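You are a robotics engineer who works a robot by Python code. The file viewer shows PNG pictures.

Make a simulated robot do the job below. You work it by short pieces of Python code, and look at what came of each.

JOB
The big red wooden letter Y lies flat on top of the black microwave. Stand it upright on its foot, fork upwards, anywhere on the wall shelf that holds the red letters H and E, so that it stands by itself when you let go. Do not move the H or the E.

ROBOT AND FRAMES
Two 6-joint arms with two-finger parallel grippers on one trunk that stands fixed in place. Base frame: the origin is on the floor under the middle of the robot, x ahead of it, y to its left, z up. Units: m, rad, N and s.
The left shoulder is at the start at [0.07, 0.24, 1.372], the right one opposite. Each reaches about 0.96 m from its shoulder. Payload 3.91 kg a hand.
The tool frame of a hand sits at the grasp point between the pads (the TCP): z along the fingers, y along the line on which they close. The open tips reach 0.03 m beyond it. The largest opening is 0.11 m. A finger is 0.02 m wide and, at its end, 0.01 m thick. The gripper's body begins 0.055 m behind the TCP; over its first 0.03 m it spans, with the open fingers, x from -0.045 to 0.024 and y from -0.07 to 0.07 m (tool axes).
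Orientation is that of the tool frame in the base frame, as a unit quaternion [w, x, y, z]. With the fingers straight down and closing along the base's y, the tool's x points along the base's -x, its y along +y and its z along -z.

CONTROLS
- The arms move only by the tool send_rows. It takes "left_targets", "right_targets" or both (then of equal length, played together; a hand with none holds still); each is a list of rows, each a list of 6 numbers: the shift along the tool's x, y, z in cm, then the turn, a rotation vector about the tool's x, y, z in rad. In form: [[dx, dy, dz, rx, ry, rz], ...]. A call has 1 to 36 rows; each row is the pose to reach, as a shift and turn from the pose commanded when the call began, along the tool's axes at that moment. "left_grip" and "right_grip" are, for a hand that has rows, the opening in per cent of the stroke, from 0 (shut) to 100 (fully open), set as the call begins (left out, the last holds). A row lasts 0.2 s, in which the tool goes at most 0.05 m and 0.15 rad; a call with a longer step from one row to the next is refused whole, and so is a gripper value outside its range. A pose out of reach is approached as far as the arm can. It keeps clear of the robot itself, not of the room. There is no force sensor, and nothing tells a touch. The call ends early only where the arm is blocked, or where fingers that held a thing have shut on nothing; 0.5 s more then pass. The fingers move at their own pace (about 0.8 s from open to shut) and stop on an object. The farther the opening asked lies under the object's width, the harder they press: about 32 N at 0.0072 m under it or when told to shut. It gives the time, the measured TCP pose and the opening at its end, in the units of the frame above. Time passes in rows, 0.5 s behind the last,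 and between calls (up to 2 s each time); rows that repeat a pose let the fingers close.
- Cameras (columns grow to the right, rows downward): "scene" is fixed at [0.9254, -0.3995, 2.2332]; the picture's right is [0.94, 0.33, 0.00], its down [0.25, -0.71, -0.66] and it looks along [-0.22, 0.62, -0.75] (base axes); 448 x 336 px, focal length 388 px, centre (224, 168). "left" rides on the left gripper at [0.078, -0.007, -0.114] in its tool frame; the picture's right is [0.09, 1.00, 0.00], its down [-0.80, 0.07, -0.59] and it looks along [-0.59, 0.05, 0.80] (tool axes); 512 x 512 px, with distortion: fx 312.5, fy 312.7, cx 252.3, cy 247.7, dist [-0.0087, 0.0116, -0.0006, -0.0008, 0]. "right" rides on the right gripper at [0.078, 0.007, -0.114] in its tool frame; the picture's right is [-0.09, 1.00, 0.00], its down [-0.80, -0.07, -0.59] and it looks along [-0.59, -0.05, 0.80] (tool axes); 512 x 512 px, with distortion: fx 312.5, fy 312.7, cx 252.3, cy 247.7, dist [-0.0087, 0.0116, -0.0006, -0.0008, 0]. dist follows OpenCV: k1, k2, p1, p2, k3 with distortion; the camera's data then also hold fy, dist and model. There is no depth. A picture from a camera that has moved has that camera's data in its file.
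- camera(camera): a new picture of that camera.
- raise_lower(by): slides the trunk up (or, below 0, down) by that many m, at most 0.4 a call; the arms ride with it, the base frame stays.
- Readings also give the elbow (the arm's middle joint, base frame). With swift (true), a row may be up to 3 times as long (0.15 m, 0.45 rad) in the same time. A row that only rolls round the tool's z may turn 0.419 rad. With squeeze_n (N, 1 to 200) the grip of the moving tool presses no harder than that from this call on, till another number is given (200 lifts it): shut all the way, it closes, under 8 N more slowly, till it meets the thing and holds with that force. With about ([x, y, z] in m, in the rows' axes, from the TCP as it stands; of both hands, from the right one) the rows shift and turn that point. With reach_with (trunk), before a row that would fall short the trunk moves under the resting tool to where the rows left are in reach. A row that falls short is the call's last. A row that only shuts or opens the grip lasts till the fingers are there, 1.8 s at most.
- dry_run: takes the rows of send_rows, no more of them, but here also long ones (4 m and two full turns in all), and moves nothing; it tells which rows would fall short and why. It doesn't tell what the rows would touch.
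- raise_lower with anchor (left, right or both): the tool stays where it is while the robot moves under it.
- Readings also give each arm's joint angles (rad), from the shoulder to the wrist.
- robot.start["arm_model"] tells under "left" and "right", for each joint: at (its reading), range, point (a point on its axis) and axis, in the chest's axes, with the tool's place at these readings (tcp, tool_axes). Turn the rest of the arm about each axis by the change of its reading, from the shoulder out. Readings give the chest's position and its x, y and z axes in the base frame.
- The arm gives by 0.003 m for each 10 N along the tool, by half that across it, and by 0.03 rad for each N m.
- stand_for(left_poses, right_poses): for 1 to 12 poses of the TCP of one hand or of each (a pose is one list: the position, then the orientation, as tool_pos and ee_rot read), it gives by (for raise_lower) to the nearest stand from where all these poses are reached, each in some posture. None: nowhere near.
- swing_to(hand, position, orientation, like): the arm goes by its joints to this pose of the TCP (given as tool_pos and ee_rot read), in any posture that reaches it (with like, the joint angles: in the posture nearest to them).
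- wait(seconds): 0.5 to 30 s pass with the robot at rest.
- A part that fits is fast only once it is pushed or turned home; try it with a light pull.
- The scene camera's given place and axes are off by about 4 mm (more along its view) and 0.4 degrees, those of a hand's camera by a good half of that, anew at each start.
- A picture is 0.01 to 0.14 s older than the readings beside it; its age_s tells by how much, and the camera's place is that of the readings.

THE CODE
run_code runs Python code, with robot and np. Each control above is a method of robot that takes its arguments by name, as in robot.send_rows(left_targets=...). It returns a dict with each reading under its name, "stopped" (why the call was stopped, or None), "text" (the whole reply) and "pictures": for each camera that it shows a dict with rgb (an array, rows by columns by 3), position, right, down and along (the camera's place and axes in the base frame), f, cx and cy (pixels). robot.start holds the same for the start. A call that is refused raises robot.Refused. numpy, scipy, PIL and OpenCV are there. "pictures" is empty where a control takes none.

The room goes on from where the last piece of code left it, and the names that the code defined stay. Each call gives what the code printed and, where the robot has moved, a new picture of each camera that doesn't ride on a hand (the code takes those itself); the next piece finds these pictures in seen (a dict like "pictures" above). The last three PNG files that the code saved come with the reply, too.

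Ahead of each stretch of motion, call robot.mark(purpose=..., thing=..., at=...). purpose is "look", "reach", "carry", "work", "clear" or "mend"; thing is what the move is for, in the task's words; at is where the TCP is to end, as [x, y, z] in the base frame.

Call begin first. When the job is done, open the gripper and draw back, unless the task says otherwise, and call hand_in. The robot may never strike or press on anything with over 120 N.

Request:
begin()

```text
The code runs in /workdir/runs/start0.
t: 0.0
left_tool_pos: [0.3781, 0.4159, 1.4732]
left_ee_rot: [-0.001, 0.002, 1.0, 0.0]
left_opening: 0.1103
left_joint angles: [0.201, 2.477, 0.0, 1.979, 2.487, -1.447, 0.248]
left_elbow: [0.0259, 0.4926, 1.6944]
right_tool_pos: [0.3538, -0.5301, 1.4391]
right_ee_rot: [-0.001, 0.0, 1.0, 0.0]
right_opening: 0.11
right_joint angles: [0.461, 1.923, 0.0, 1.911, 2.053, -1.89, 0.337]
right_elbow: [0.0277, -0.6271, 1.5067]
trunk travel left (down, up): [-0.867, 0.073]
chest position: [0.0023, -0.0017, 1.3716]
chest axes: [[1.0, 0.0, -0.0013], [0.0, 1.0, 0.0005], [0.0013, -0.0005, 1.0]]
at 0 s; pictures: scene
```

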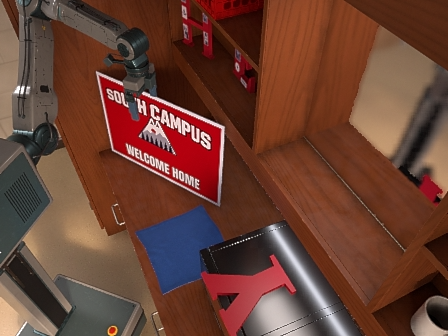

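```python
from PIL import Image
import cv2, json
print(robot.start.keys())
print(robot.start['text'])
print(robot.start['arm_model'])
P={}
for c in ['scene','left','right']:
    r=robot.camera(camera=c)
    p=r['pictures'][c]; P[c]=p
    print(c,{k:v for k,v in p.items() if k!='rgb'})
    im=Image.fromarray(p['rgb'])
    s=3 if c=='scene' else 2
    im.resize((im.width*s,im.height*s),Image.LANCZOS).save(c+'.png')
```

```text
dict_keys(['stopped', 'text', 't', 'left_tool_pos', 'left_ee_rot', 'left_opening', 'left_joint angles', 'left_elbow', 'right_tool_pos', 'right_ee_rot', 'right_opening', 'right_joint angles', 'right_elbow', 'trunk travel left (down, up)', 'chest position', 'chest axes', 'pictures', 'arm_model'])
t: 0.0
left_tool_pos: [0.3781, 0.4159, 1.4732]
left_ee_rot: [-0.001, 0.002, 1.0, 0.0]
left_opening: 0.1103
left_joint angles: [0.201, 2.477, 0.0, 1.979, 2.487, -1.447, 0.248]
left_elbow: [0.0259, 0.4926, 1.6944]
right_tool_pos: [0.3538, -0.5301, 1.4391]
right_ee_rot: [-0.001, 0.0, 1.0, 0.0]
right_opening: 0.11
right_joint angles: [0.461, 1.923, 0.0, 1.911, 2.053, -1.89, 0.337]
right_elbow: [0.0277, -0.6271, 1.5067]
trunk travel left (down, up): [-0.867, 0.073]
chest position: [0.0023, -0.0017, 1.3716]
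chest axes: [[1.0, 0.0, -0.0013], [0.0, 1.0, 0.0005], [0.0013, -0.0005, 1.0]]
{'left': {'at': [0.20071, 2.47697, 0.0, 1.97938, 2.48744, -1.4467, 0.24801], 'range': [[-1.15192, 2.96706], [-0.40143, 2.56563], [0.0, 0.0], [0.03491, 2.51327], [-2.86234, 2.86234], [-2.00713, 2.00713], [-3.00197, 3.00197]], 'point': [[0.0682, 0.1665, 0.0007], [0.0682, 0.2407, 0.0007], [0.0488, 0.3166, 0.0955], [0.0231, 0.4937, 0.3207], [0.1387, 0.4768, 0.3224], [0.3742, 0.4168, 0.2925], [0.3742, 0.4167, 0.2375]], 'axis': [[0.0, -1.0, 0.0005], [0.9797, 0.0001, 0.2006], [0.0, 0.0, 0.0], [0.1237, 0.7868, -0.6046], [-0.9618, 0.2451, 0.1222], [-0.2469, -0.969, 0.0008], [-0.0013, 0.0012, 1.0]], 'slides': [False, False, False, False, False, False, False], 'tcp': [0.3744, 0.4166, 0.1025], 'tool_axes': [[-1.0, 0.0015, -0.0013], [0.0015, 1.0, -0.0012], [0.0013, -0.0012, -1.0]]}, 'right': {'at': [0.45989, 1.92335, 0.0, 1.91183, 2.05286, -1.89089, 0.33702], 'range': [[-1.15192, 2.96706], [-0.40143, 2.56563], [0.0, 0.0], [0.03491, 2.51327], [-2.86234, 2.86234], [-2.00713, 2.00713], [-3.00197, 3.00197]], 'point': [[0.0682, -0.1651, 0.0009], [0.0682, -0.2393, 0.0009], [0.0493, -0.3547, 0.039], [0.0231, -0.624, 0.1368], [0.1293, -0.6055, 0.182], [0.3485, -0.5286, 0.2593], [0.3486, -0.5286, 0.2043]], 'axis': [[0.0, -1.0, 0.0005], [-0.8955, -0.0002, -0.4451], [0.0, 0.0, 0.0], [-0.4177, 0.3457, 0.8402], [0.8953, 0.3141, 0.3158], [0.3308, -0.9437, 0.0009], [0.0015, -0.0004, -1.0]], 'slides': [False, False, False, False, False, False, False], 'tcp': [0.3488, -0.5287, 0.0693], 'tool_axes': [[-1.0, 0.0, -0.0015], [0.0, 1.0, -0.0004], [0.0015, -0.0004, -1.0]]}}
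scene {'position': array([ 0.9254, -0.3995,  2.2332]), 'right': array([0.9437, 0.3307, 0.    ]), 'down': array([ 0.2484, -0.7088, -0.6602]), 'along': array([-0.2183,  0.623 , -0.7511]), 'f': 387.6, 'cx': 224.0, 'cy': 168.0, 'age_s': 0.051}
left {'position': array([0.3013, 0.4083, 1.5878]), 'right': array([-8.470e-02,  9.965e-01, -1.000e-04]), 'down': array([0.8014, 0.0682, 0.5942]), 'along': array([ 0.5921,  0.0503, -0.8043]), 'f': 312.5, 'cx': 252.3, 'cy': 247.7, 'fy': 312.7, 'dist': array([-0.0087,  0.0116, -0.0006, -0.0008,  0.    ]), 'model': 'radial', 'age_s': 0.037}
right {'position': array([ 0.277 , -0.5213,  1.5529]), 'right': array([8.850e-02, 9.961e-01, 5.000e-04]), 'down': array([ 0.802 , -0.0716,  0.593 ]), 'along': array([ 0.5908, -0.0521, -0.8051]), 'f': 312.5, 'cx': 252.3, 'cy': 247.7, 'fy': 312.7, 'dist': array([-0.0087,  0.0116, -0.0006, -0.0008,  0.    ]), 'model': 'radial', 'age_s': 0.031}
at 0 s; pictures: scene.png, left.png, right.png
```

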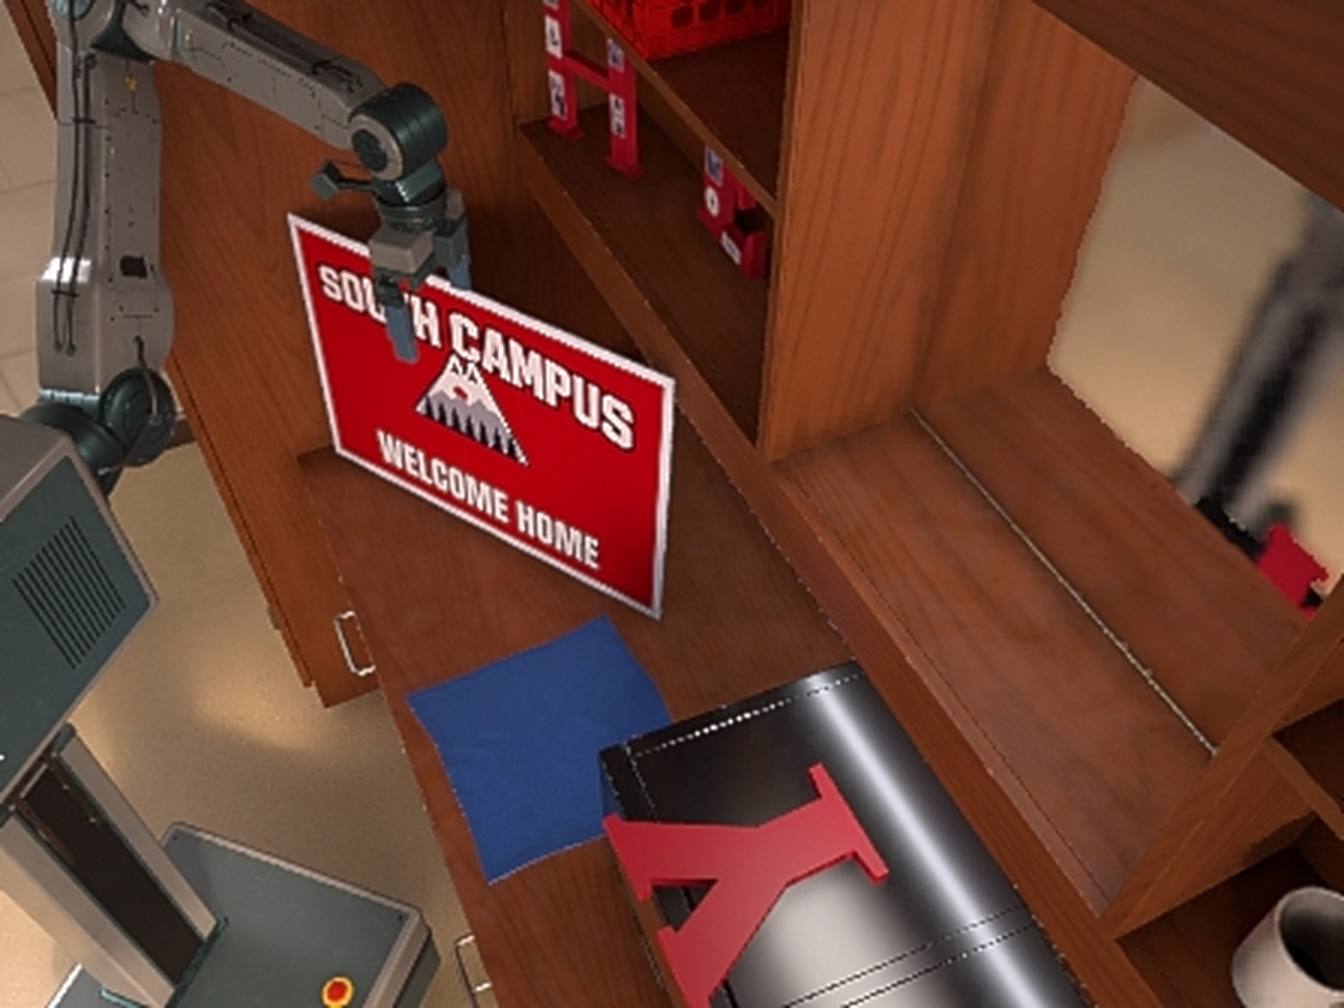

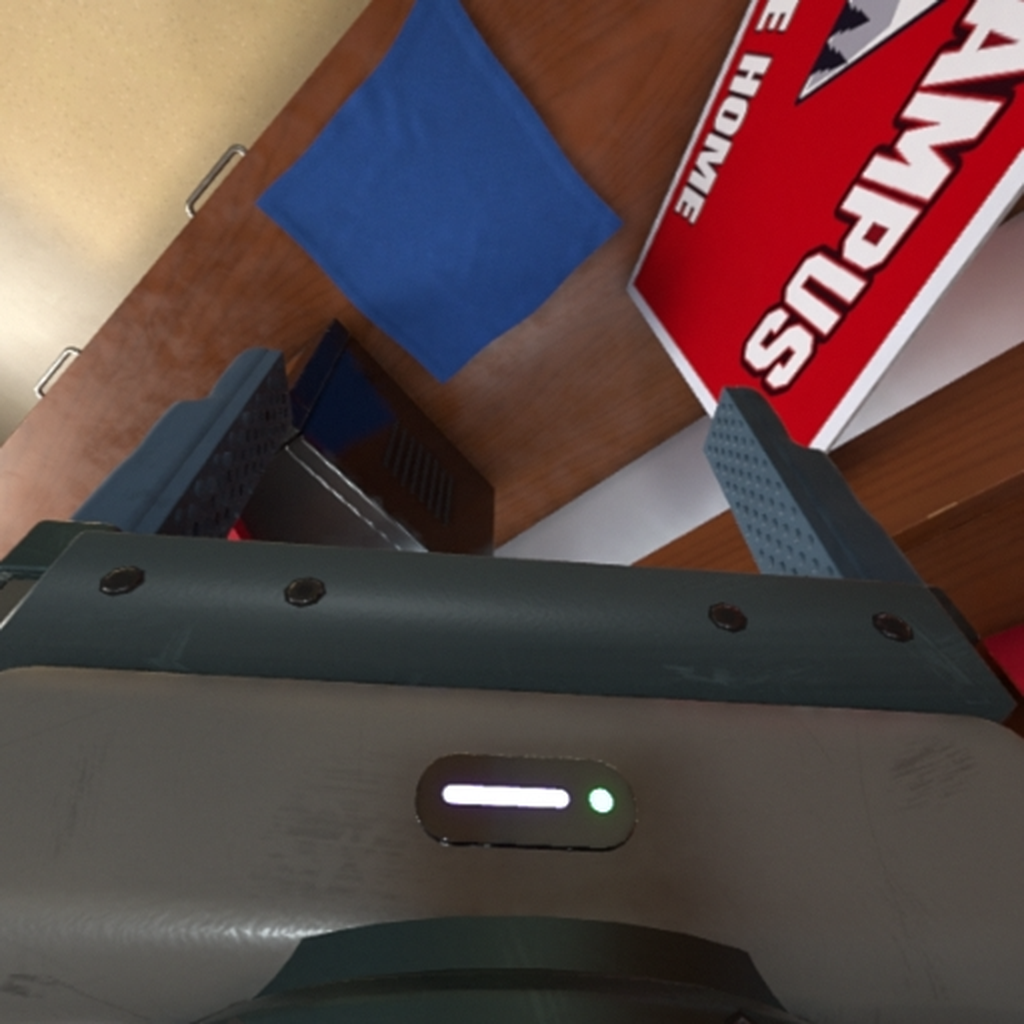

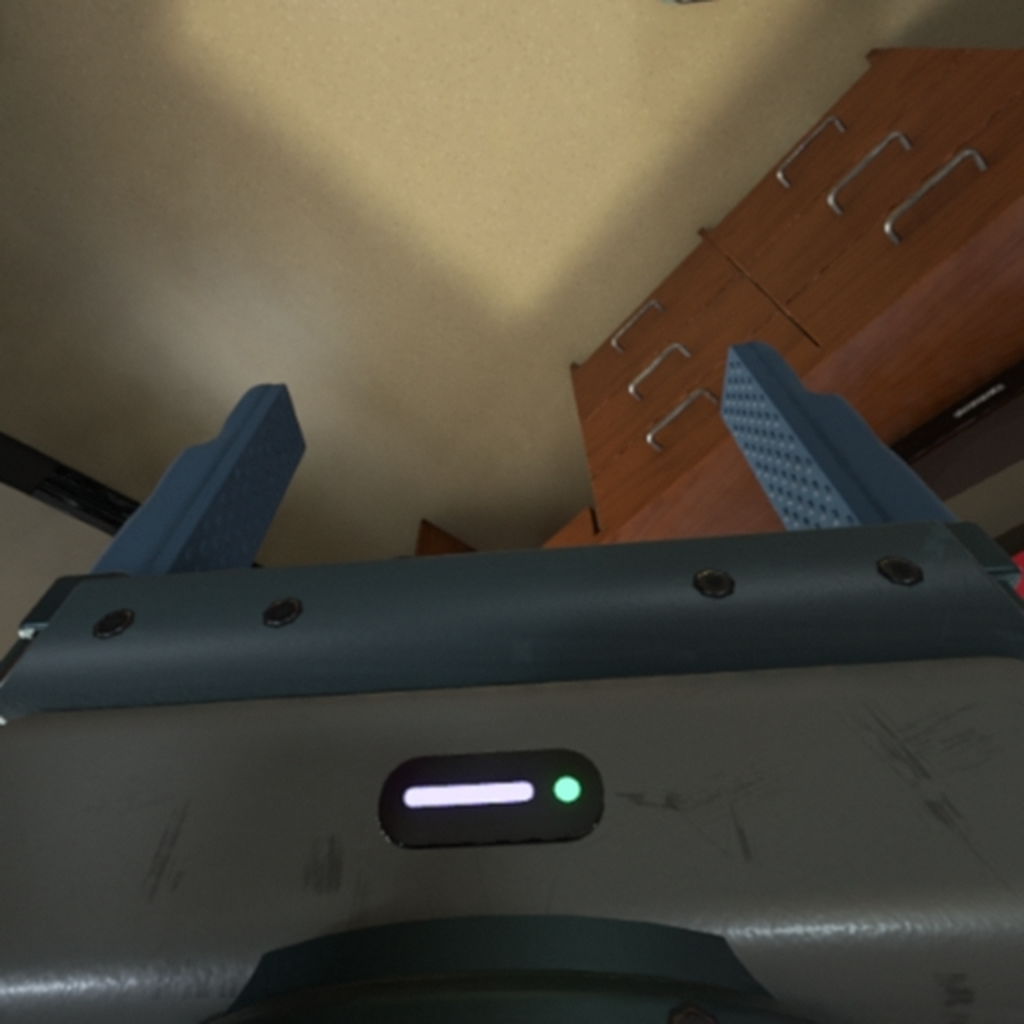

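```python
from scipy.spatial.transform import Rotation as Rot
def ray(p,u,v):
    if 'dist' in p:
        K=np.array([[p['f'],0,p['cx']],[0,p['fy'],p['cy']],[0,0,1]])
        x,y=cv2.undistortPoints(np.array([[[u,v]]],float),K,np.array(p['dist'],float))[0,0]
    else:
        x,y=(u-p['cx'])/p['f'],(v-p['cy'])/p['f']
    d=np.array(p['along'])+x*np.array(p['right'])+y*np.array(p['down'])
    return np.array(p['position']),d/np.linalg.norm(d)
def onz(p,u,v,z):
    o,d=ray(p,u,v); return o+d*(z-o[2])/d[2]
def onplane(p,u,v,pt,n):
    o,d=ray(p,u,v); return o+d*np.dot(pt-o,n)/np.dot(d,n)
def tri(*obs):
    A=np.zeros((3,3));b=np.zeros(3);rs=[]
    for p,u,v in obs:
        o,d=ray(p,u,v);M=np.eye(3)-np.outer(d,d);A+=M;b+=M@o;rs.append((M,o))
    X=np.linalg.solve(A,b)
    return X,[round(float(np.linalg.norm(M@(X-o))),4) for M,o in rs]
def proj(p,X):
    X=np.atleast_2d(X)-np.array(p['position'])
    c=np.stack([X@np.array(p['right']),X@np.array(p['down']),X@np.array(p['along'])],1)
    if 'dist' in p:
        K=np.array([[p['f'],0,p['cx']],[0,p['fy'],p['cy']],[0,0,1]])
        return cv2.projectPoints(c,np.zeros(3),np.zeros(3),K,np.array(p['dist'],float))[0][:,0]
    return np.stack([p['cx']+p['f']*c[:,0]/c[:,2],p['cy']+p['f']*c[:,1]/c[:,2]],1)
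def zoom(p,x0,y0,x1,y1,s,name,gain=1.0,grid=10,pts=None):
    a=p['rgb'][y0:y1,x0:x1].astype(float)
    a=(255*np.clip(a/255,0,1)**(1/gain)).astype(np.uint8)
    a=cv2.resize(a,None,fx=s,fy=s,interpolation=cv2.INTER_CUBIC)
    a=np.ascontiguousarray(a)
    if grid:
        for x in range(-(-x0//grid)*grid,x1,grid):
            X=int((x-x0+0.5)*s); cv2.line(a,(X,0),(X,8),(255,255,0),1); cv2.putText(a,str(x),(X-10,20),0,0.35,(255,255,0),1)
            for y in range(-(-y0//grid)*grid,y1,grid):
                cv2.circle(a,(X,int((y-y0+0.5)*s)),1,(0,255,255),-1)
        for y in range(-(-y0//grid)*grid,y1,grid):
            Y=int((y-y0+0.5)*s); cv2.line(a,(0,Y),(8,Y),(255,255,0),1); cv2.putText(a,str(y),(10,Y+4),0,0.35,(255,255,0),1)
    if pts is not None:
        for u,v in pts: cv2.circle(a,(int((u-x0+0.5)*s),int((v-y0+0.5)*s)),3,(0,255,0),1)
    Image.fromarray(a).save(name)
np.set_printoptions(precision=4,suppress=True)
S,L=P['scene'],P['left']
zoom(S,190,215,320,336,8,'a.png',1.4)
zoom(S,160,0,280,165,7,'b.png',1.6)
zoom(L,100,140,270,290,6,'c.png',1.6)
print('cloth',tri((S,408/3,694/3),(L,425/2,-15/2)))
print('cloth',tri((S,489/3,882/3),(L,258/2,204/2)))
print('cloth',tri((S,608/3,616/3),(L,622/2,222/2)))
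print('sign',tri((S,659/3,618/3),(L,628/2,290/2)))
print('sign top',tri((S,675/3,380/3),(L,815/2,470/2)))
print('mw',tri((S,601/3,750/3),(L,275/2,425/2)))
```

```text
cloth (array([0.269 , 0.3262, 0.792 ]), [0.0014, 0.0014])
cloth (array([0.4918, 0.1207, 0.7623]), [0.0026, 0.0026])
cloth (array([0.4783, 0.5717, 0.7567]), [0.0013, 0.0013])
sign (array([0.5576, 0.5927, 0.7631]), [0.0015, 0.0015])
sign top (array([0.5528, 0.6733, 1.1869]), [0.0017, 0.0017])
mw (array([0.6299, 0.2057, 1.0471]), [0.0029, 0.0029])
at 0 s; pictures: a.png, b.png, c.png
```

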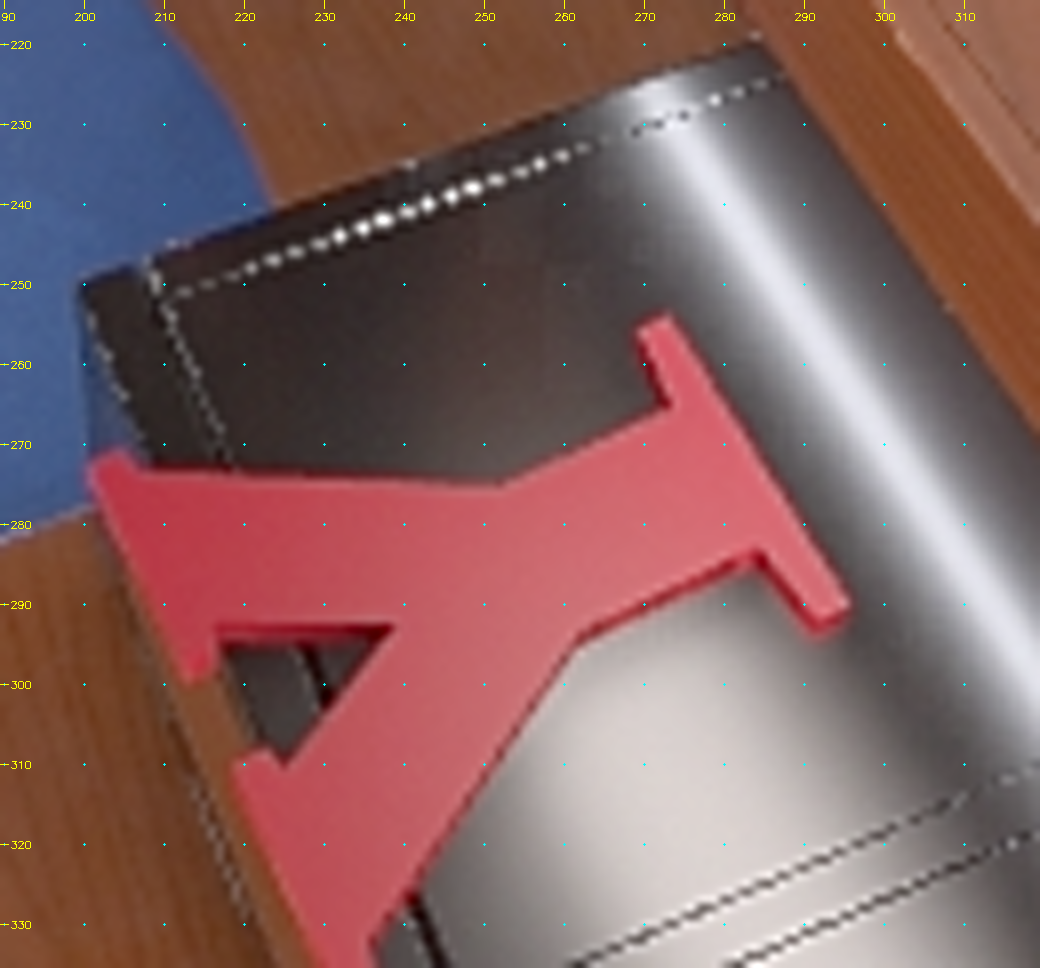

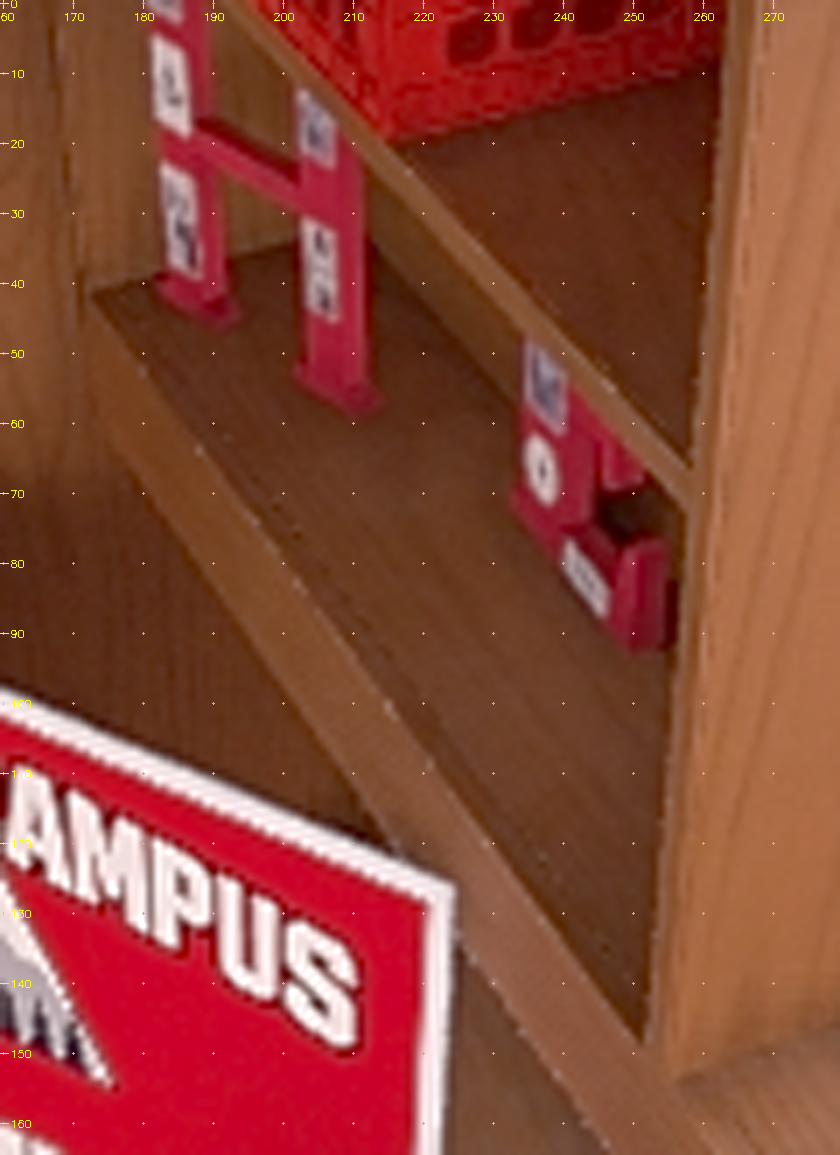

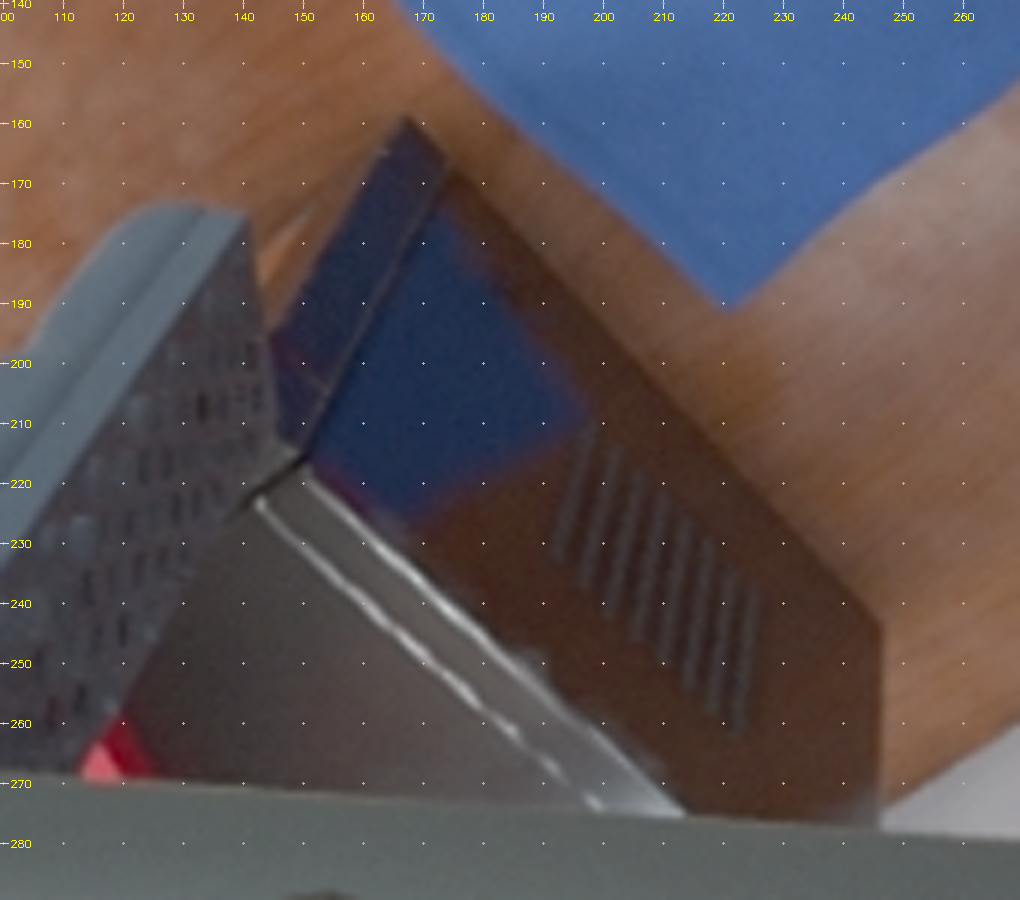

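```python
print('mw',tri((S,208,247),(L,150.5,215.5)), tri((S,210,252),(L,142,223)))
print('Y foot corner',tri((S,269,255.5),(L,116.5,263.5)))
a=onz(S,299/3,457/3,.76);b=onz(S,490/3,1000/3,.76);print(a,b,np.degrees(np.arctan2(*(a-b)[[1,0]])))
a=onz(L,372/2,0,.76);b=onz(L,0,445/2,.76);print(a,b,np.degrees(np.arctan2(*(a-b)[[1,0]])))
a=onz(L,495/2,545/2,.76);b=onz(L,705/2,418/2,.76);print('wall',a,b,np.degrees(np.arctan2(*(b-a)[[1,0]])))
Yp=[(269,255.5),(273,253.5),(296,290),(291.5,292.5),(284.5,283),(262,294),(236,332),(218.5,310),(223,308),(225,310.5),(239,292.5),(216,292.5),(216.5,298),(213,299.5),(200.5,272.5),(205,270.5),(207,273),(252,275.5),(273.5,265)]
for u,v in Yp: print((u,v),onz(S,u,v,1.07))
zoom(L,300,130,512,370,5,'a.png',1.6)
zoom(P['right'],400,130,512,320,6,'b.png',1.8)
zoom(S,220,100,448,336,5,'c.png',1.4)
```

```text
mw (array([0.6453, 0.229 , 1.0347]), [0.0008, 0.0008]) (array([0.6606, 0.2109, 1.0403]), [0.0001, 0.0001])
Y foot corner (array([0.8103, 0.1902, 1.0764]), [0.0681, 0.0681])
[-0.1546  0.71    0.76  ] [ 0.5544 -0.0159  0.76  ] 134.3256104809655
[0.2857 0.269  0.76  ] [ 0.8806 -0.3289  0.76  ] 134.85634371998586
wall [1.0196 0.4525 0.76  ] [0.7404 0.7495 0.76  ] 133.22696355570744
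(269, 255.5) [0.8573 0.2484 1.07  ]
(273, 253.5) [0.8681 0.26   1.07  ]
(296, 290) [0.9681 0.1601 1.07  ]
(291.5, 292.5) [0.9566 0.1475 1.07  ]
(284.5, 283) [0.9287 0.1708 1.07  ]
(262, 294) [0.8712 0.1124 1.07  ]
(236, 332) [ 0.8306 -0.0232  1.07  ]
(218.5, 310) [0.7606 0.0206 1.07  ]
(223, 308) [0.7714 0.0309 1.07  ]
(225, 310.5) [0.7796 0.0257 1.07  ]
(239, 292.5) [0.8022 0.0934 1.07  ]
(216, 292.5) [0.7346 0.0697 1.07  ]
(216.5, 298) [0.7421 0.0537 1.07  ]
(213, 299.5) [0.7336 0.0456 1.07  ]
(200.5, 272.5) [0.6643 0.1161 1.07  ]
(205, 270.5) [0.6755 0.1274 1.07  ]
(207, 273) [0.6847 0.1214 1.07  ]
(252, 275.5) [0.8243 0.1612 1.07  ]
(273.5, 265) [0.8802 0.2198 1.07  ]
at 0 s; pictures: a.png, b.png, c.png
```

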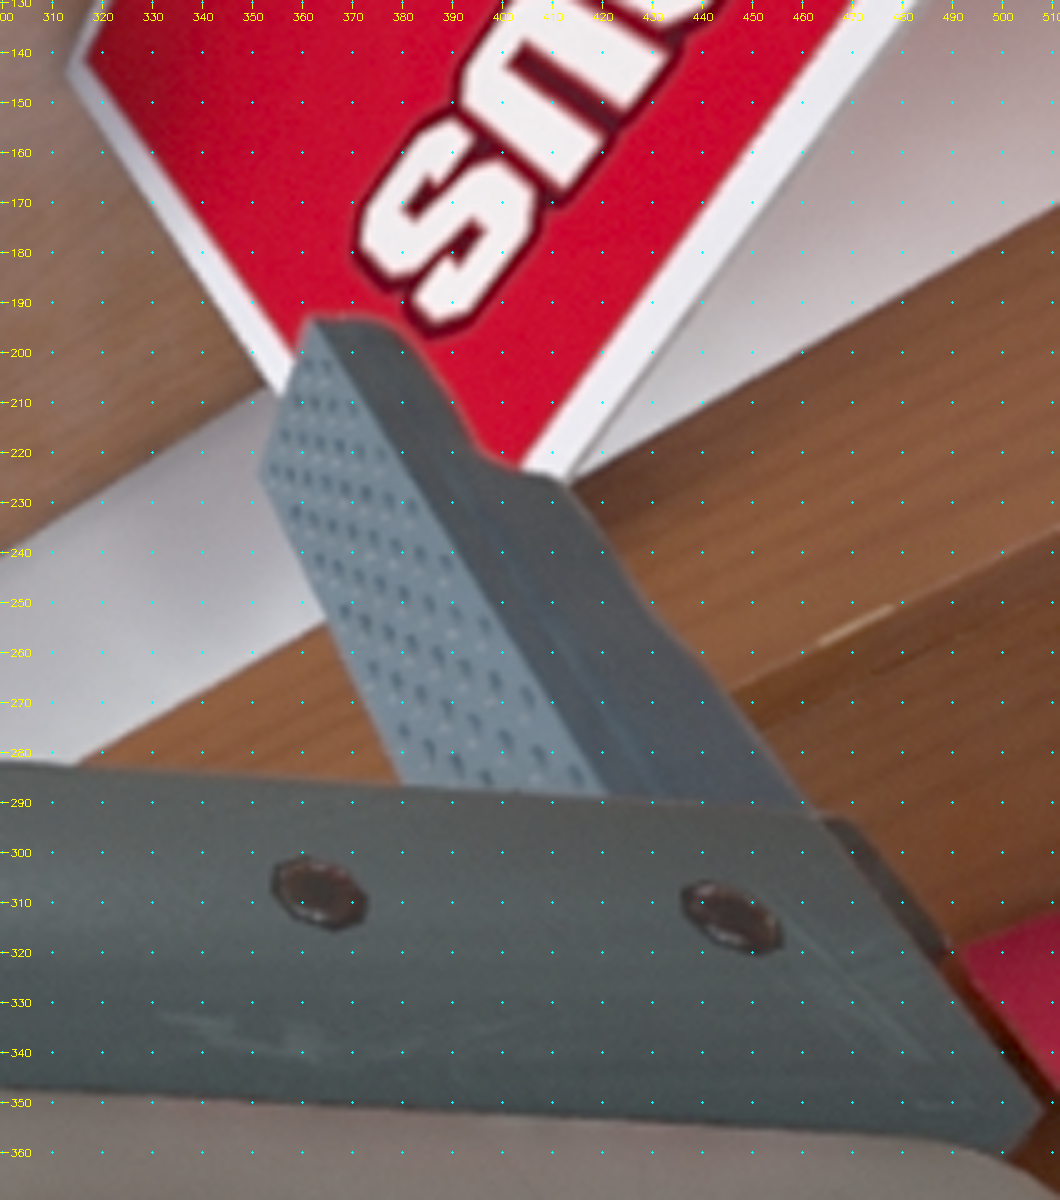

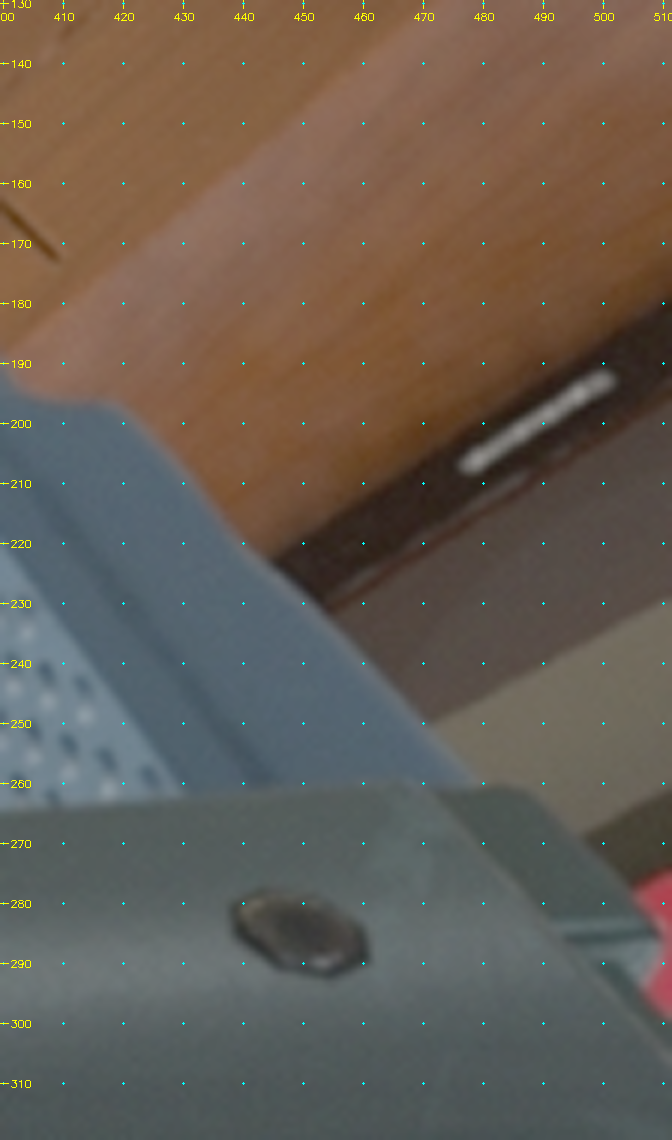

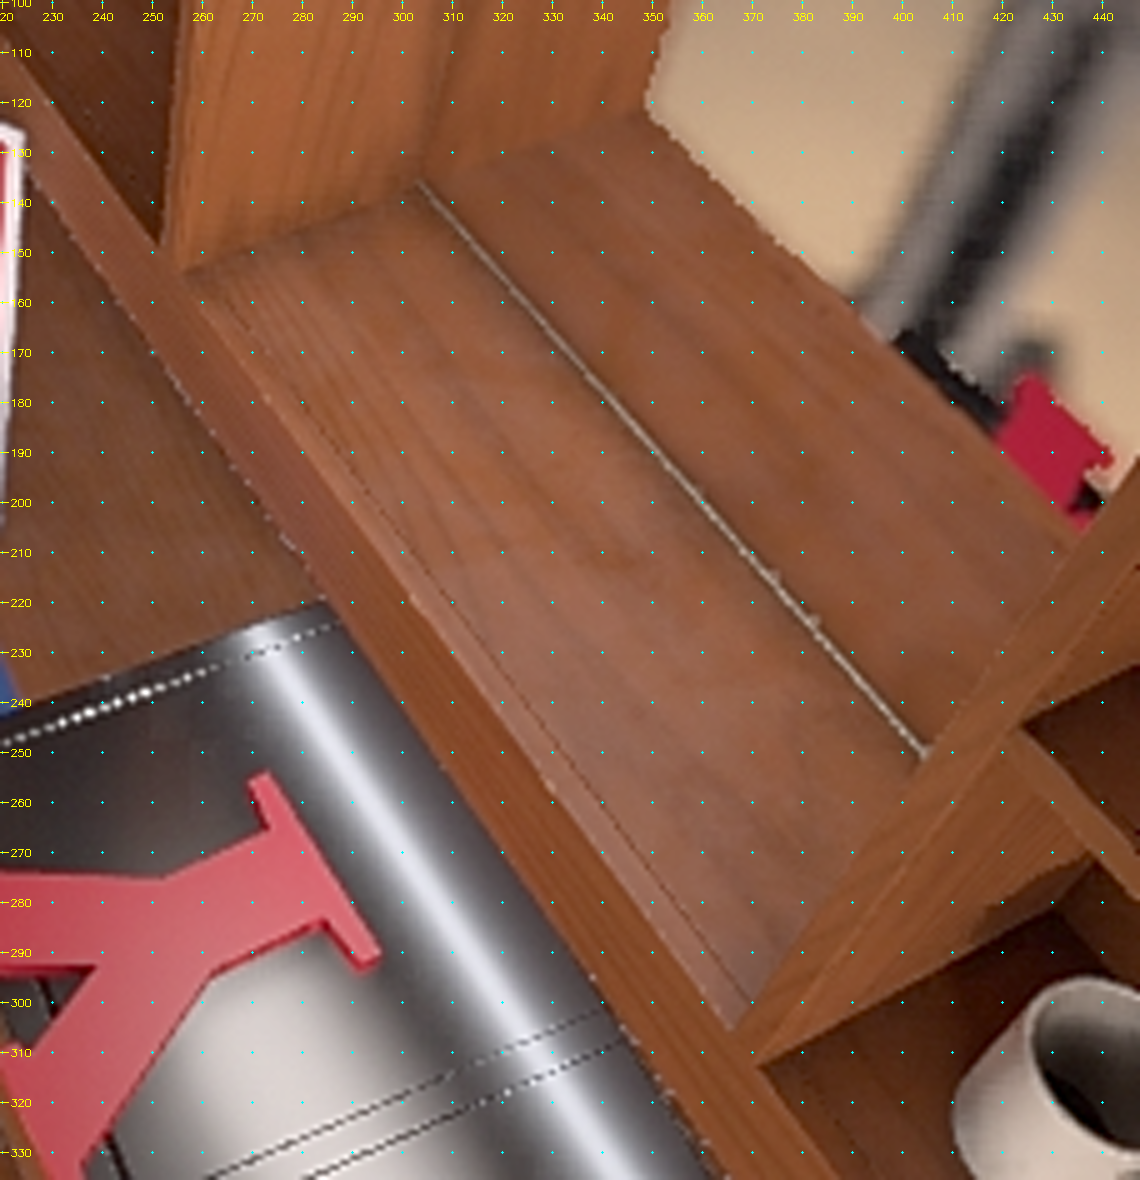

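```python
th=np.radians(44.7)
N=np.array([np.cos(th),np.sin(th),0]);T=np.array([-np.sin(th),np.cos(th),0]);Z=np.array([0,0,1.])
F=np.stack([N,T,Z])   # base -> (d,s,z)
def f(X): return F@np.array(X)
def b_(d,s,z): return F.T@np.array([d,s,z])
def line_dz(*obs):
    A=[];B=[]
    for p,u,v in obs:
        o,d=ray(p,u,v);o=f(o);d=f(d);n=np.array([d[2],-d[0]]);n/=np.linalg.norm(n);A.append(n);B.append(n@o[[0,2]])
    x=np.linalg.lstsq(np.array(A),np.array(B),rcond=None)[0];return x,np.array(A)@x-B
print('top edge',line_dz((S,173,42),(S,252,149),(S,256,155),(S,366,305),(L,442,268),(L,512,236)))
print('bottom edge',line_dz((S,239,153),(S,285,220),(S,363,335),(L,315,282),(L,512,170)))
(d0,z0),_=line_dz((S,173,42),(S,252,149),(S,256,155),(S,366,305),(L,442,268),(L,512,236))
for nm,u,v in [('left end',173,42),('right end',252,149),('div right',256,155),('mirror',303,136),('back left',211,33),('H l front',182,41),('H',190,46),('H',193,44.5),('H r',202,53.5),('H r',211,58.5),('H r',214,57),('E',233,72),('E',249,92.5),('E',254.5,91.5),('next',366,305)]:
    print(nm,f(onz(S,u,v,z0)))
for nm,u,v in [('upper shelf top',258,67),('upper shelf bot',258,73),('upper t',195,0),('upper b',191,0),('div',263,0)]:
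    print(nm,f(onplane(S,u,v,N*d0,N)))
print('sign',f([0.5528,0.6733,1.1869]),f([0.5576,0.5927,0.7631]),f(onz(S,289/3,214/3,1.187)),f(onz(S,335/3,452/3,.76)))
for u,v in Yp: print((u,v),f(onz(S,u,v,1.06)))
print('mw',f(onz(S,199.5,250,1.04)),f(onz(S,222,306,1.04)))
print('shoulders',f([.07,.24,1.372]),f([.07,-.24,1.372]),'hands',f(robot.start['left_tool_pos']),f(robot.start['right_tool_pos']))
print(tri((S,205,270.5),(L,116.5,263.5)), f(onz(L,116.5,263.5,1.06)), f(onz(L,119.5,258,1.04)))
print('E in left',f(onz(L,492,320,z0)))
```

```text
top edge (array([0.8574, 1.2821]), array([-0.0035,  0.0011,  0.0001,  0.0024, -0.0012,  0.0012]))
bottom edge (array([0.8493, 1.1928]), array([ 0.0012,  0.0007, -0.0019,  0.0007, -0.0007]))
left end [0.8534 0.6135 1.2821]
right end [ 0.8586 -0.1426  1.2821]
div right [ 0.8575 -0.1732  1.2821]
mirror [ 1.0509 -0.1634  1.2821]
back left [1.0427 0.6111 1.2821]
H l front [0.8937 0.6038 1.2821]
H [0.911  0.5489 1.2821]
H [0.928  0.5547 1.2821]
H r [0.9359 0.4697 1.2821]
H r [0.9558 0.417  1.2821]
H r [0.9724 0.4219 1.2821]
E [0.998  0.2864 1.2821]
E [0.9941 0.136  1.2821]
E [1.0167 0.1323 1.2821]
next [ 0.86   -0.7422  1.2821]
upper shelf top [ 0.8574 -0.1426  1.6095]
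upper shelf bot [ 0.8574 -0.1451  1.5913]
upper t [0.8574 0.314  1.6038]
upper b [0.8574 0.3538 1.5868]
div [ 0.8574 -0.1419  1.7981]
sign [0.8665 0.0897 1.1869] [0.8132 0.0291 0.7631] [0.4941 0.6828 1.187 ] [0.4495 0.5983 0.76  ]
(269, 255.5) [ 0.7876 -0.4221  1.06  ]
(273, 253.5) [ 0.8036 -0.4214  1.06  ]
(296, 290) [ 0.8044 -0.564   1.06  ]
(291.5, 292.5) [ 0.7872 -0.5649  1.06  ]
(284.5, 283) [ 0.7838 -0.5284  1.06  ]
(262, 294) [ 0.7011 -0.5294  1.06  ]
(236, 332) [ 0.5758 -0.5979  1.06  ]
(218.5, 310) [ 0.5567 -0.5168  1.06  ]
(223, 308) [ 0.5717 -0.5171  1.06  ]
(225, 310.5) [ 0.5739 -0.5267  1.06  ]
(239, 292.5) [ 0.6381 -0.4941  1.06  ]
(216, 292.5) [ 0.5728 -0.4632  1.06  ]
(216.5, 298) [ 0.5668 -0.48    1.06  ]
(213, 299.5) [ 0.555  -0.4797  1.06  ]
(200.5, 272.5) [ 0.5554 -0.38    1.06  ]
(205, 270.5) [ 0.5715 -0.3798  1.06  ]
(207, 273) [ 0.5738 -0.3907  1.06  ]
(252, 275.5) [ 0.702  -0.4612  1.06  ]
(273.5, 265) [ 0.7837 -0.4588  1.06  ]
mw [ 0.5882 -0.292   1.04  ] [ 0.5749 -0.5029  1.04  ]
shoulders [0.2186 0.1214 1.372 ] [-0.1191 -0.2198  1.372 ] hands [0.5613 0.0297 1.4732] [-0.1214 -0.6257  1.4391]
(array([0.701 , 0.1446, 1.0939]), [0.0338, 0.0338]) [ 0.6439 -0.4267  1.06  ] [ 0.644  -0.4273  1.04  ]
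E in left [1.0026 0.1198 1.2821]
at 0 s; pictures: none, as the robot has not moved
```

```python
from scipy.optimize import least_squares
AM=robot.start['arm_model']['left']
q0=np.array(AM['at']);rng=np.array(AM['range']);PT=np.array(AM['point']);AX=np.array(AM['axis'])
TA=np.array(AM['tool_axes']).T
IDX=[0,1,3,4,5,6]
def fk(q,cz=1.3716):
    R=np.eye(3);t=np.zeros(3);pts=[]
    for i in range(7):
        pts.append(R@PT[i]+t)
        if i==2: continue
        Ri=Rot.from_rotvec(AX[i]/np.linalg.norm(AX[i])*(q[i]-q0[i])).as_matrix()
        t=t+R@(PT[i]-Ri@PT[i]);R=R@Ri
    c=np.array([0.0023,-0.0017,cz])
    return R@np.array(AM['tcp'])+t+c,R@TA,np.array(pts)+c
def ik(p,R,qi,cz=1.3716):
    def res(x):
        q=np.zeros(7);q[IDX]=x;pp,RR,_=fk(q,cz)
        return np.r_[pp-p,0.3*Rot.from_matrix(RR@R.T).as_rotvec()]
    s=least_squares(res,np.clip(np.array(qi)[IDX],rng[IDX,0]+1e-4,rng[IDX,1]-1e-4),bounds=(rng[IDX,0],rng[IDX,1]))
    q=np.zeros(7);q[IDX]=s.x;return q,np.linalg.norm(s.fun)
def allik(p,R,cz,n=30):
    out=[];g=np.random.default_rng(0)
    for k in range(n):
        q,e=ik(p,R,g.uniform(rng[:,0],rng[:,1]),cz)
        if e<1e-4 and not any(np.abs(q-o).max()<.02 for o in out): out.append(q)
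    return out
def quat(R): x=Rot.from_matrix(R).as_quat();return [float(x[3]),*map(float,x[:3])]
def mat(q): return Rot.from_quat([q[1],q[2],q[3],q[0]]).as_matrix()
def Rpick(a):
    z=-Z*np.cos(a)+N*np.sin(a);y=T;return np.stack([np.cross(y,z),y,z],1)
def Rplace(a):
    z=N*np.cos(a)-Z*np.sin(a);y=-T;return np.stack([np.cross(y,z),y,z],1)
for ad in [10,15,20,25,30]:
    a=np.radians(ad)
    Rp=Rpick(a);pp=b_(0.717,-0.495,1.05)-0.023*Rp[:,2]
    Rq=Rplace(a);pq=b_(0.93,0.02,1.282+0.087)-0.023*Rq[:,2]
    print(ad,robot.stand_for(left_poses=[[*map(float,pp),*quat(Rp)]])['text'],'|',robot.stand_for(left_poses=[[*map(float,pp),*quat(Rp)],[*map(float,pq),*quat(Rq)]])['text'])
    for cz in [1.3716,1.27]:
        for nm,p,R in [('pick',pp,Rp),('place',pq,Rq)]:
            for q in allik(p,R,cz,14): print('   ',cz,nm,q.round(2),'elbow',f(fk(q,cz)[2][3]).round(2))
```

```text
10 by: None | by: None
    1.3716 place [ 0.58  0.94  0.    1.79  0.02 -1.28 -2.4 ] elbow [0.56 0.25 1.18]
    1.3716 place [-0.43  2.2   0.    1.79 -2.77  0.99  2.11] elbow [0.53 0.27 1.58]
    1.3716 place [-0.43  2.2   0.    1.79  0.37 -0.99 -1.03] elbow [0.53 0.27 1.58]
    1.27 pick [ 1.45 -0.15  0.    0.23 -0.16 -1.57  0.92] elbow [ 0.46 -0.21  1.24]
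    1.27 place [ 0.87  0.86  0.    1.74  0.04 -1.41 -2.64] elbow [0.59 0.19 1.11]
    1.27 place [-0.26  2.28  0.    1.74 -2.54  0.9   1.9 ] elbow [0.5  0.28 1.52]
    1.27 place [-0.26  2.28  0.    1.74  0.6  -0.9  -1.24] elbow [0.5  0.28 1.52]
15 by: None | by: None
    1.3716 pick [ 1.28 -0.17  0.    0.29 -0.26 -1.42  0.95] elbow [ 0.45 -0.2   1.27]
    1.3716 place [ 0.64  0.93  0.    1.78  0.09 -1.37 -2.46] elbow [0.56 0.24 1.19]
    1.3716 place [-0.4   2.22  0.    1.78 -2.63  0.92  2.02] elbow [0.53 0.27 1.59]
    1.3716 place [-0.4   2.22  0.    1.78  0.51 -0.92 -1.12] elbow [0.53 0.27 1.59]
    1.27 pick [ 1.33 -0.17  0.    0.46 -0.25 -1.64  0.91] elbow [ 0.45 -0.21  1.19]
    1.27 place [ 0.93  0.84  0.    1.7   0.07 -1.5  -2.69] elbow [0.6  0.17 1.12]
    1.27 place [-0.25  2.3   0.    1.7  -2.39  0.85  1.79] elbow [0.49 0.28 1.53]
    1.27 place [-0.25  2.3   0.    1.7   0.76 -0.85 -1.35] elbow [0.49 0.28 1.53]
20 by: None | by: None
    1.3716 pick [ 1.18 -0.19  0.    0.47 -0.35 -1.45  0.95] elbow [ 0.44 -0.2   1.24]
    1.3716 place [ 0.7   0.91  0.    1.75  0.14 -1.45 -2.52] elbow [0.57 0.23 1.19]
    1.3716 place [-0.38  2.23  0.    1.75 -2.49  0.86  1.92] elbow [0.53 0.27 1.6 ]
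    1.3716 place [-0.38  2.23  0.    1.75  0.66 -0.86 -1.23] elbow [0.53 0.27 1.6 ]
    1.27 pick [ 1.26 -0.19  0.    0.59 -0.34 -1.64  0.9 ] elbow [ 0.44 -0.21  1.17]
    1.27 place [ 0.99  0.82  0.    1.67  0.09 -1.59 -2.74] elbow [0.6  0.16 1.13]
    1.27 place [-0.24  2.32  0.    1.67 -2.21  0.81  1.67] elbow [0.49 0.27 1.54]
    1.27 place [-0.24  2.32  0.    1.67  0.93 -0.81 -1.47] elbow [0.49 0.27 1.54]
25 by: None | by: None
    1.3716 pick [ 1.12 -0.21  0.    0.57 -0.45 -1.45  0.96] elbow [ 0.42 -0.2   1.22]
    1.3716 pick [ 1.12 -0.21  0.    0.57  2.69  1.45 -2.19] elbow [ 0.42 -0.2   1.22]
    1.3716 place [ 0.76  0.89  0.    1.71  0.18 -1.53 -2.57] elbow [0.58 0.21 1.2 ]
    1.3716 place [-0.37  2.25  0.    1.72 -2.32  0.81  1.8 ] elbow [0.52 0.27 1.61]
    1.3716 place [-0.37  2.25  0.    1.71  0.82 -0.81 -1.34] elbow [0.52 0.27 1.61]
    1.27 pick [ 1.21 -0.21  0.    0.68 -0.43 -1.63  0.89] elbow [ 0.43 -0.21  1.15]
    1.27 pick [ 1.21 -0.22  0.    0.68  2.71  1.63 -2.25] elbow [ 0.43 -0.21  1.15]
    1.27 place [ 1.05  0.79  0.    1.62  0.1  -1.67 -2.78] elbow [0.61 0.14 1.15]
    1.27 place [-0.25  2.35  0.    1.62 -2.03  0.78  1.53] elbow [0.49 0.27 1.54]
    1.27 place [-0.25  2.35  0.    1.62  1.11 -0.78 -1.61] elbow [0.49 0.27 1.54]
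30 by: -0.1 | by: -0.1
    1.3716 pick [ 1.07 -0.23  0.    0.65 -0.54 -1.42  0.96] elbow [ 0.41 -0.2   1.2 ]
    1.3716 pick [ 1.07 -0.23  0.    0.65  2.6   1.42 -2.18] elbow [ 0.41 -0.2   1.2 ]
    1.3716 place [ 0.82  0.87  0.    1.67  0.21 -1.61 -2.62] elbow [0.59 0.2  1.21]
    1.3716 place [-0.36  2.27  0.    1.67 -2.15  0.77  1.66] elbow [0.52 0.26 1.61]
    1.3716 place [-0.36  2.27  0.    1.67  1.   -0.77 -1.48] elbow [0.52 0.26 1.61]
    1.27 pick [ 1.16 -0.24  0.    0.75 -0.52 -1.6   0.88] elbow [ 0.42 -0.21  1.13]
    1.27 pick [ 1.16 -0.24  0.    0.76  2.62  1.6  -2.26] elbow [ 0.42 -0.21  1.13]
    1.27 place [ 1.11  0.77  0.    1.57  0.1  -1.75 -2.82] elbow [0.61 0.13 1.16]
    1.27 place [-0.25  2.37  0.    1.57 -1.84  0.77  1.38] elbow [0.48 0.26 1.55]
    1.27 place [-0.25  2.37  0.    1.57  1.3  -0.76 -1.76] elbow [0.48 0.26 1.55]
at 0 s; pictures: scene
```

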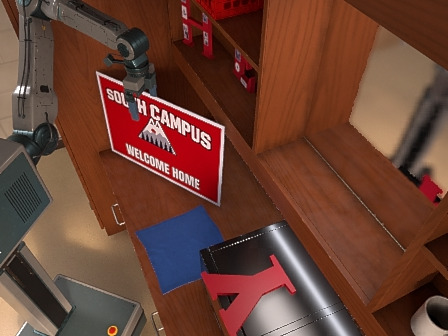

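```python
from scipy.spatial.transform import Slerp
st=robot.start
p0=np.array(st['left_tool_pos']);R0=mat(st['left_ee_rot'])
def rows_from(pc,Rc,poses):
    return [[*map(float,100*Rc.T@(p-pc)),*map(float,Rot.from_matrix(Rc.T@R).as_rotvec())] for p,R in poses]
def slerp(Ra,Rb,t): return Ra@Rot.from_rotvec(t*Rot.from_matrix(Ra.T@Rb).as_rotvec()).as_matrix()
for ad in [15,20,25]:
    Rp=Rpick(np.radians(ad));pp=b_(0.717,-0.495,1.05)-0.023*Rp[:,2]
    print(ad,robot.dry_run(left_targets=rows_from(p0,R0,[(pp,Rp)]))['text'])
Rp=Rpick(np.radians(20));pp=b_(0.717,-0.495,1.05)-0.023*Rp[:,2]
qp,_=ik(pp,Rp,[1.18,-.19,0,.47,-.35,-1.45,.95])
print(pp)
for pv,t in [((.45,.25,1.25),.3),((.5,.25,1.25),.4),((.5,.2,1.22),.4),((.55,.22,1.22),.5),((.6,.2,1.22),.5),((.65,.18,1.2),.6),((.5,.3,1.3),.4)]:
    pv=np.array(pv);Rv=slerp(R0,Rp,t)
    qv,e=ik(pv,Rv,[.8,0,0,1.5,0,-1.8,.5])
    path=[fk(q0+(qv-q0)*k) for k in np.linspace(0,1,21)]
    ps=np.array([x[0] for x in path]);u=(pv-p0)/np.linalg.norm(pv-p0)
    tt=np.clip((ps-p0)@u,0,np.linalg.norm(pv-p0))
    dev=np.linalg.norm(ps-p0-np.outer(tt,u),axis=1).max()
    print(pv,t,qv.round(2),round(e,4),'dev',dev.round(3),'max d',(ps@N).max().round(3),'min z',ps[:,2].min().round(3))
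```

```text
15 left hand would fall short: row 1 (row 1: joint 2 at its end (1 is at the shoulder); short by 0.626 m and 0.768 rad; another posture of the arm reaches the last pose; with reach_with the robot looks for a place from which the rows are in reach)
20 left hand would fall short: row 1 (row 1: joint 2 at its end (1 is at the shoulder); short by 0.625 m and 0.785 rad; another posture of the arm reaches the last pose; with reach_with the robot looks for a place from which the rows are in reach)
25 left hand would fall short: row 1 (row 1: joint 2 at its end (1 is at the shoulder); short by 0.625 m and 0.82 rad; another posture of the arm reaches the last pose; with reach_with the robot looks for a place from which the rows are in reach)
[0.8522 0.147  1.0716]
[0.45 0.25 1.25] 0.3 [ 0.43  0.95  0.    2.43  1.41 -2.01  1.13] 0.1283 dev 0.127 max d 0.568 min z 1.225
[0.5  0.25 1.25] 0.4 [ 0.44 -0.4   0.    2.22 -0.86 -2.01 -0.24] 0.1541 dev 0.231 max d 0.719 min z 1.157
[0.5  0.2  1.22] 0.4 [ 0.4  -0.4   0.    2.18 -0.73 -2.01 -0.13] 0.1341 dev 0.252 max d 0.713 min z 1.124
[0.55 0.22 1.22] 0.5 [ 0.5  -0.4   0.    2.06 -0.78 -2.01 -0.04] 0.1188 dev 0.248 max d 0.739 min z 1.136
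[0.6  0.2  1.22] 0.5 [ 0.6  -0.4   0.    1.9  -0.74 -2.01  0.06] 0.1083 dev 0.269 max d 0.765 min z 1.135
[0.65 0.18 1.2 ] 0.6 [ 0.73 -0.28  0.    1.65 -0.51 -2.01  0.3 ] 0.0748 dev 0.291 max d 0.799 min z 1.13
[0.5 0.3 1.3] 0.4 [ 0.54  0.99  0.    2.29  1.38 -2.01  1.07] 0.132 dev 0.125 max d 0.593 min z 1.264
at 0 s; pictures: scene
```

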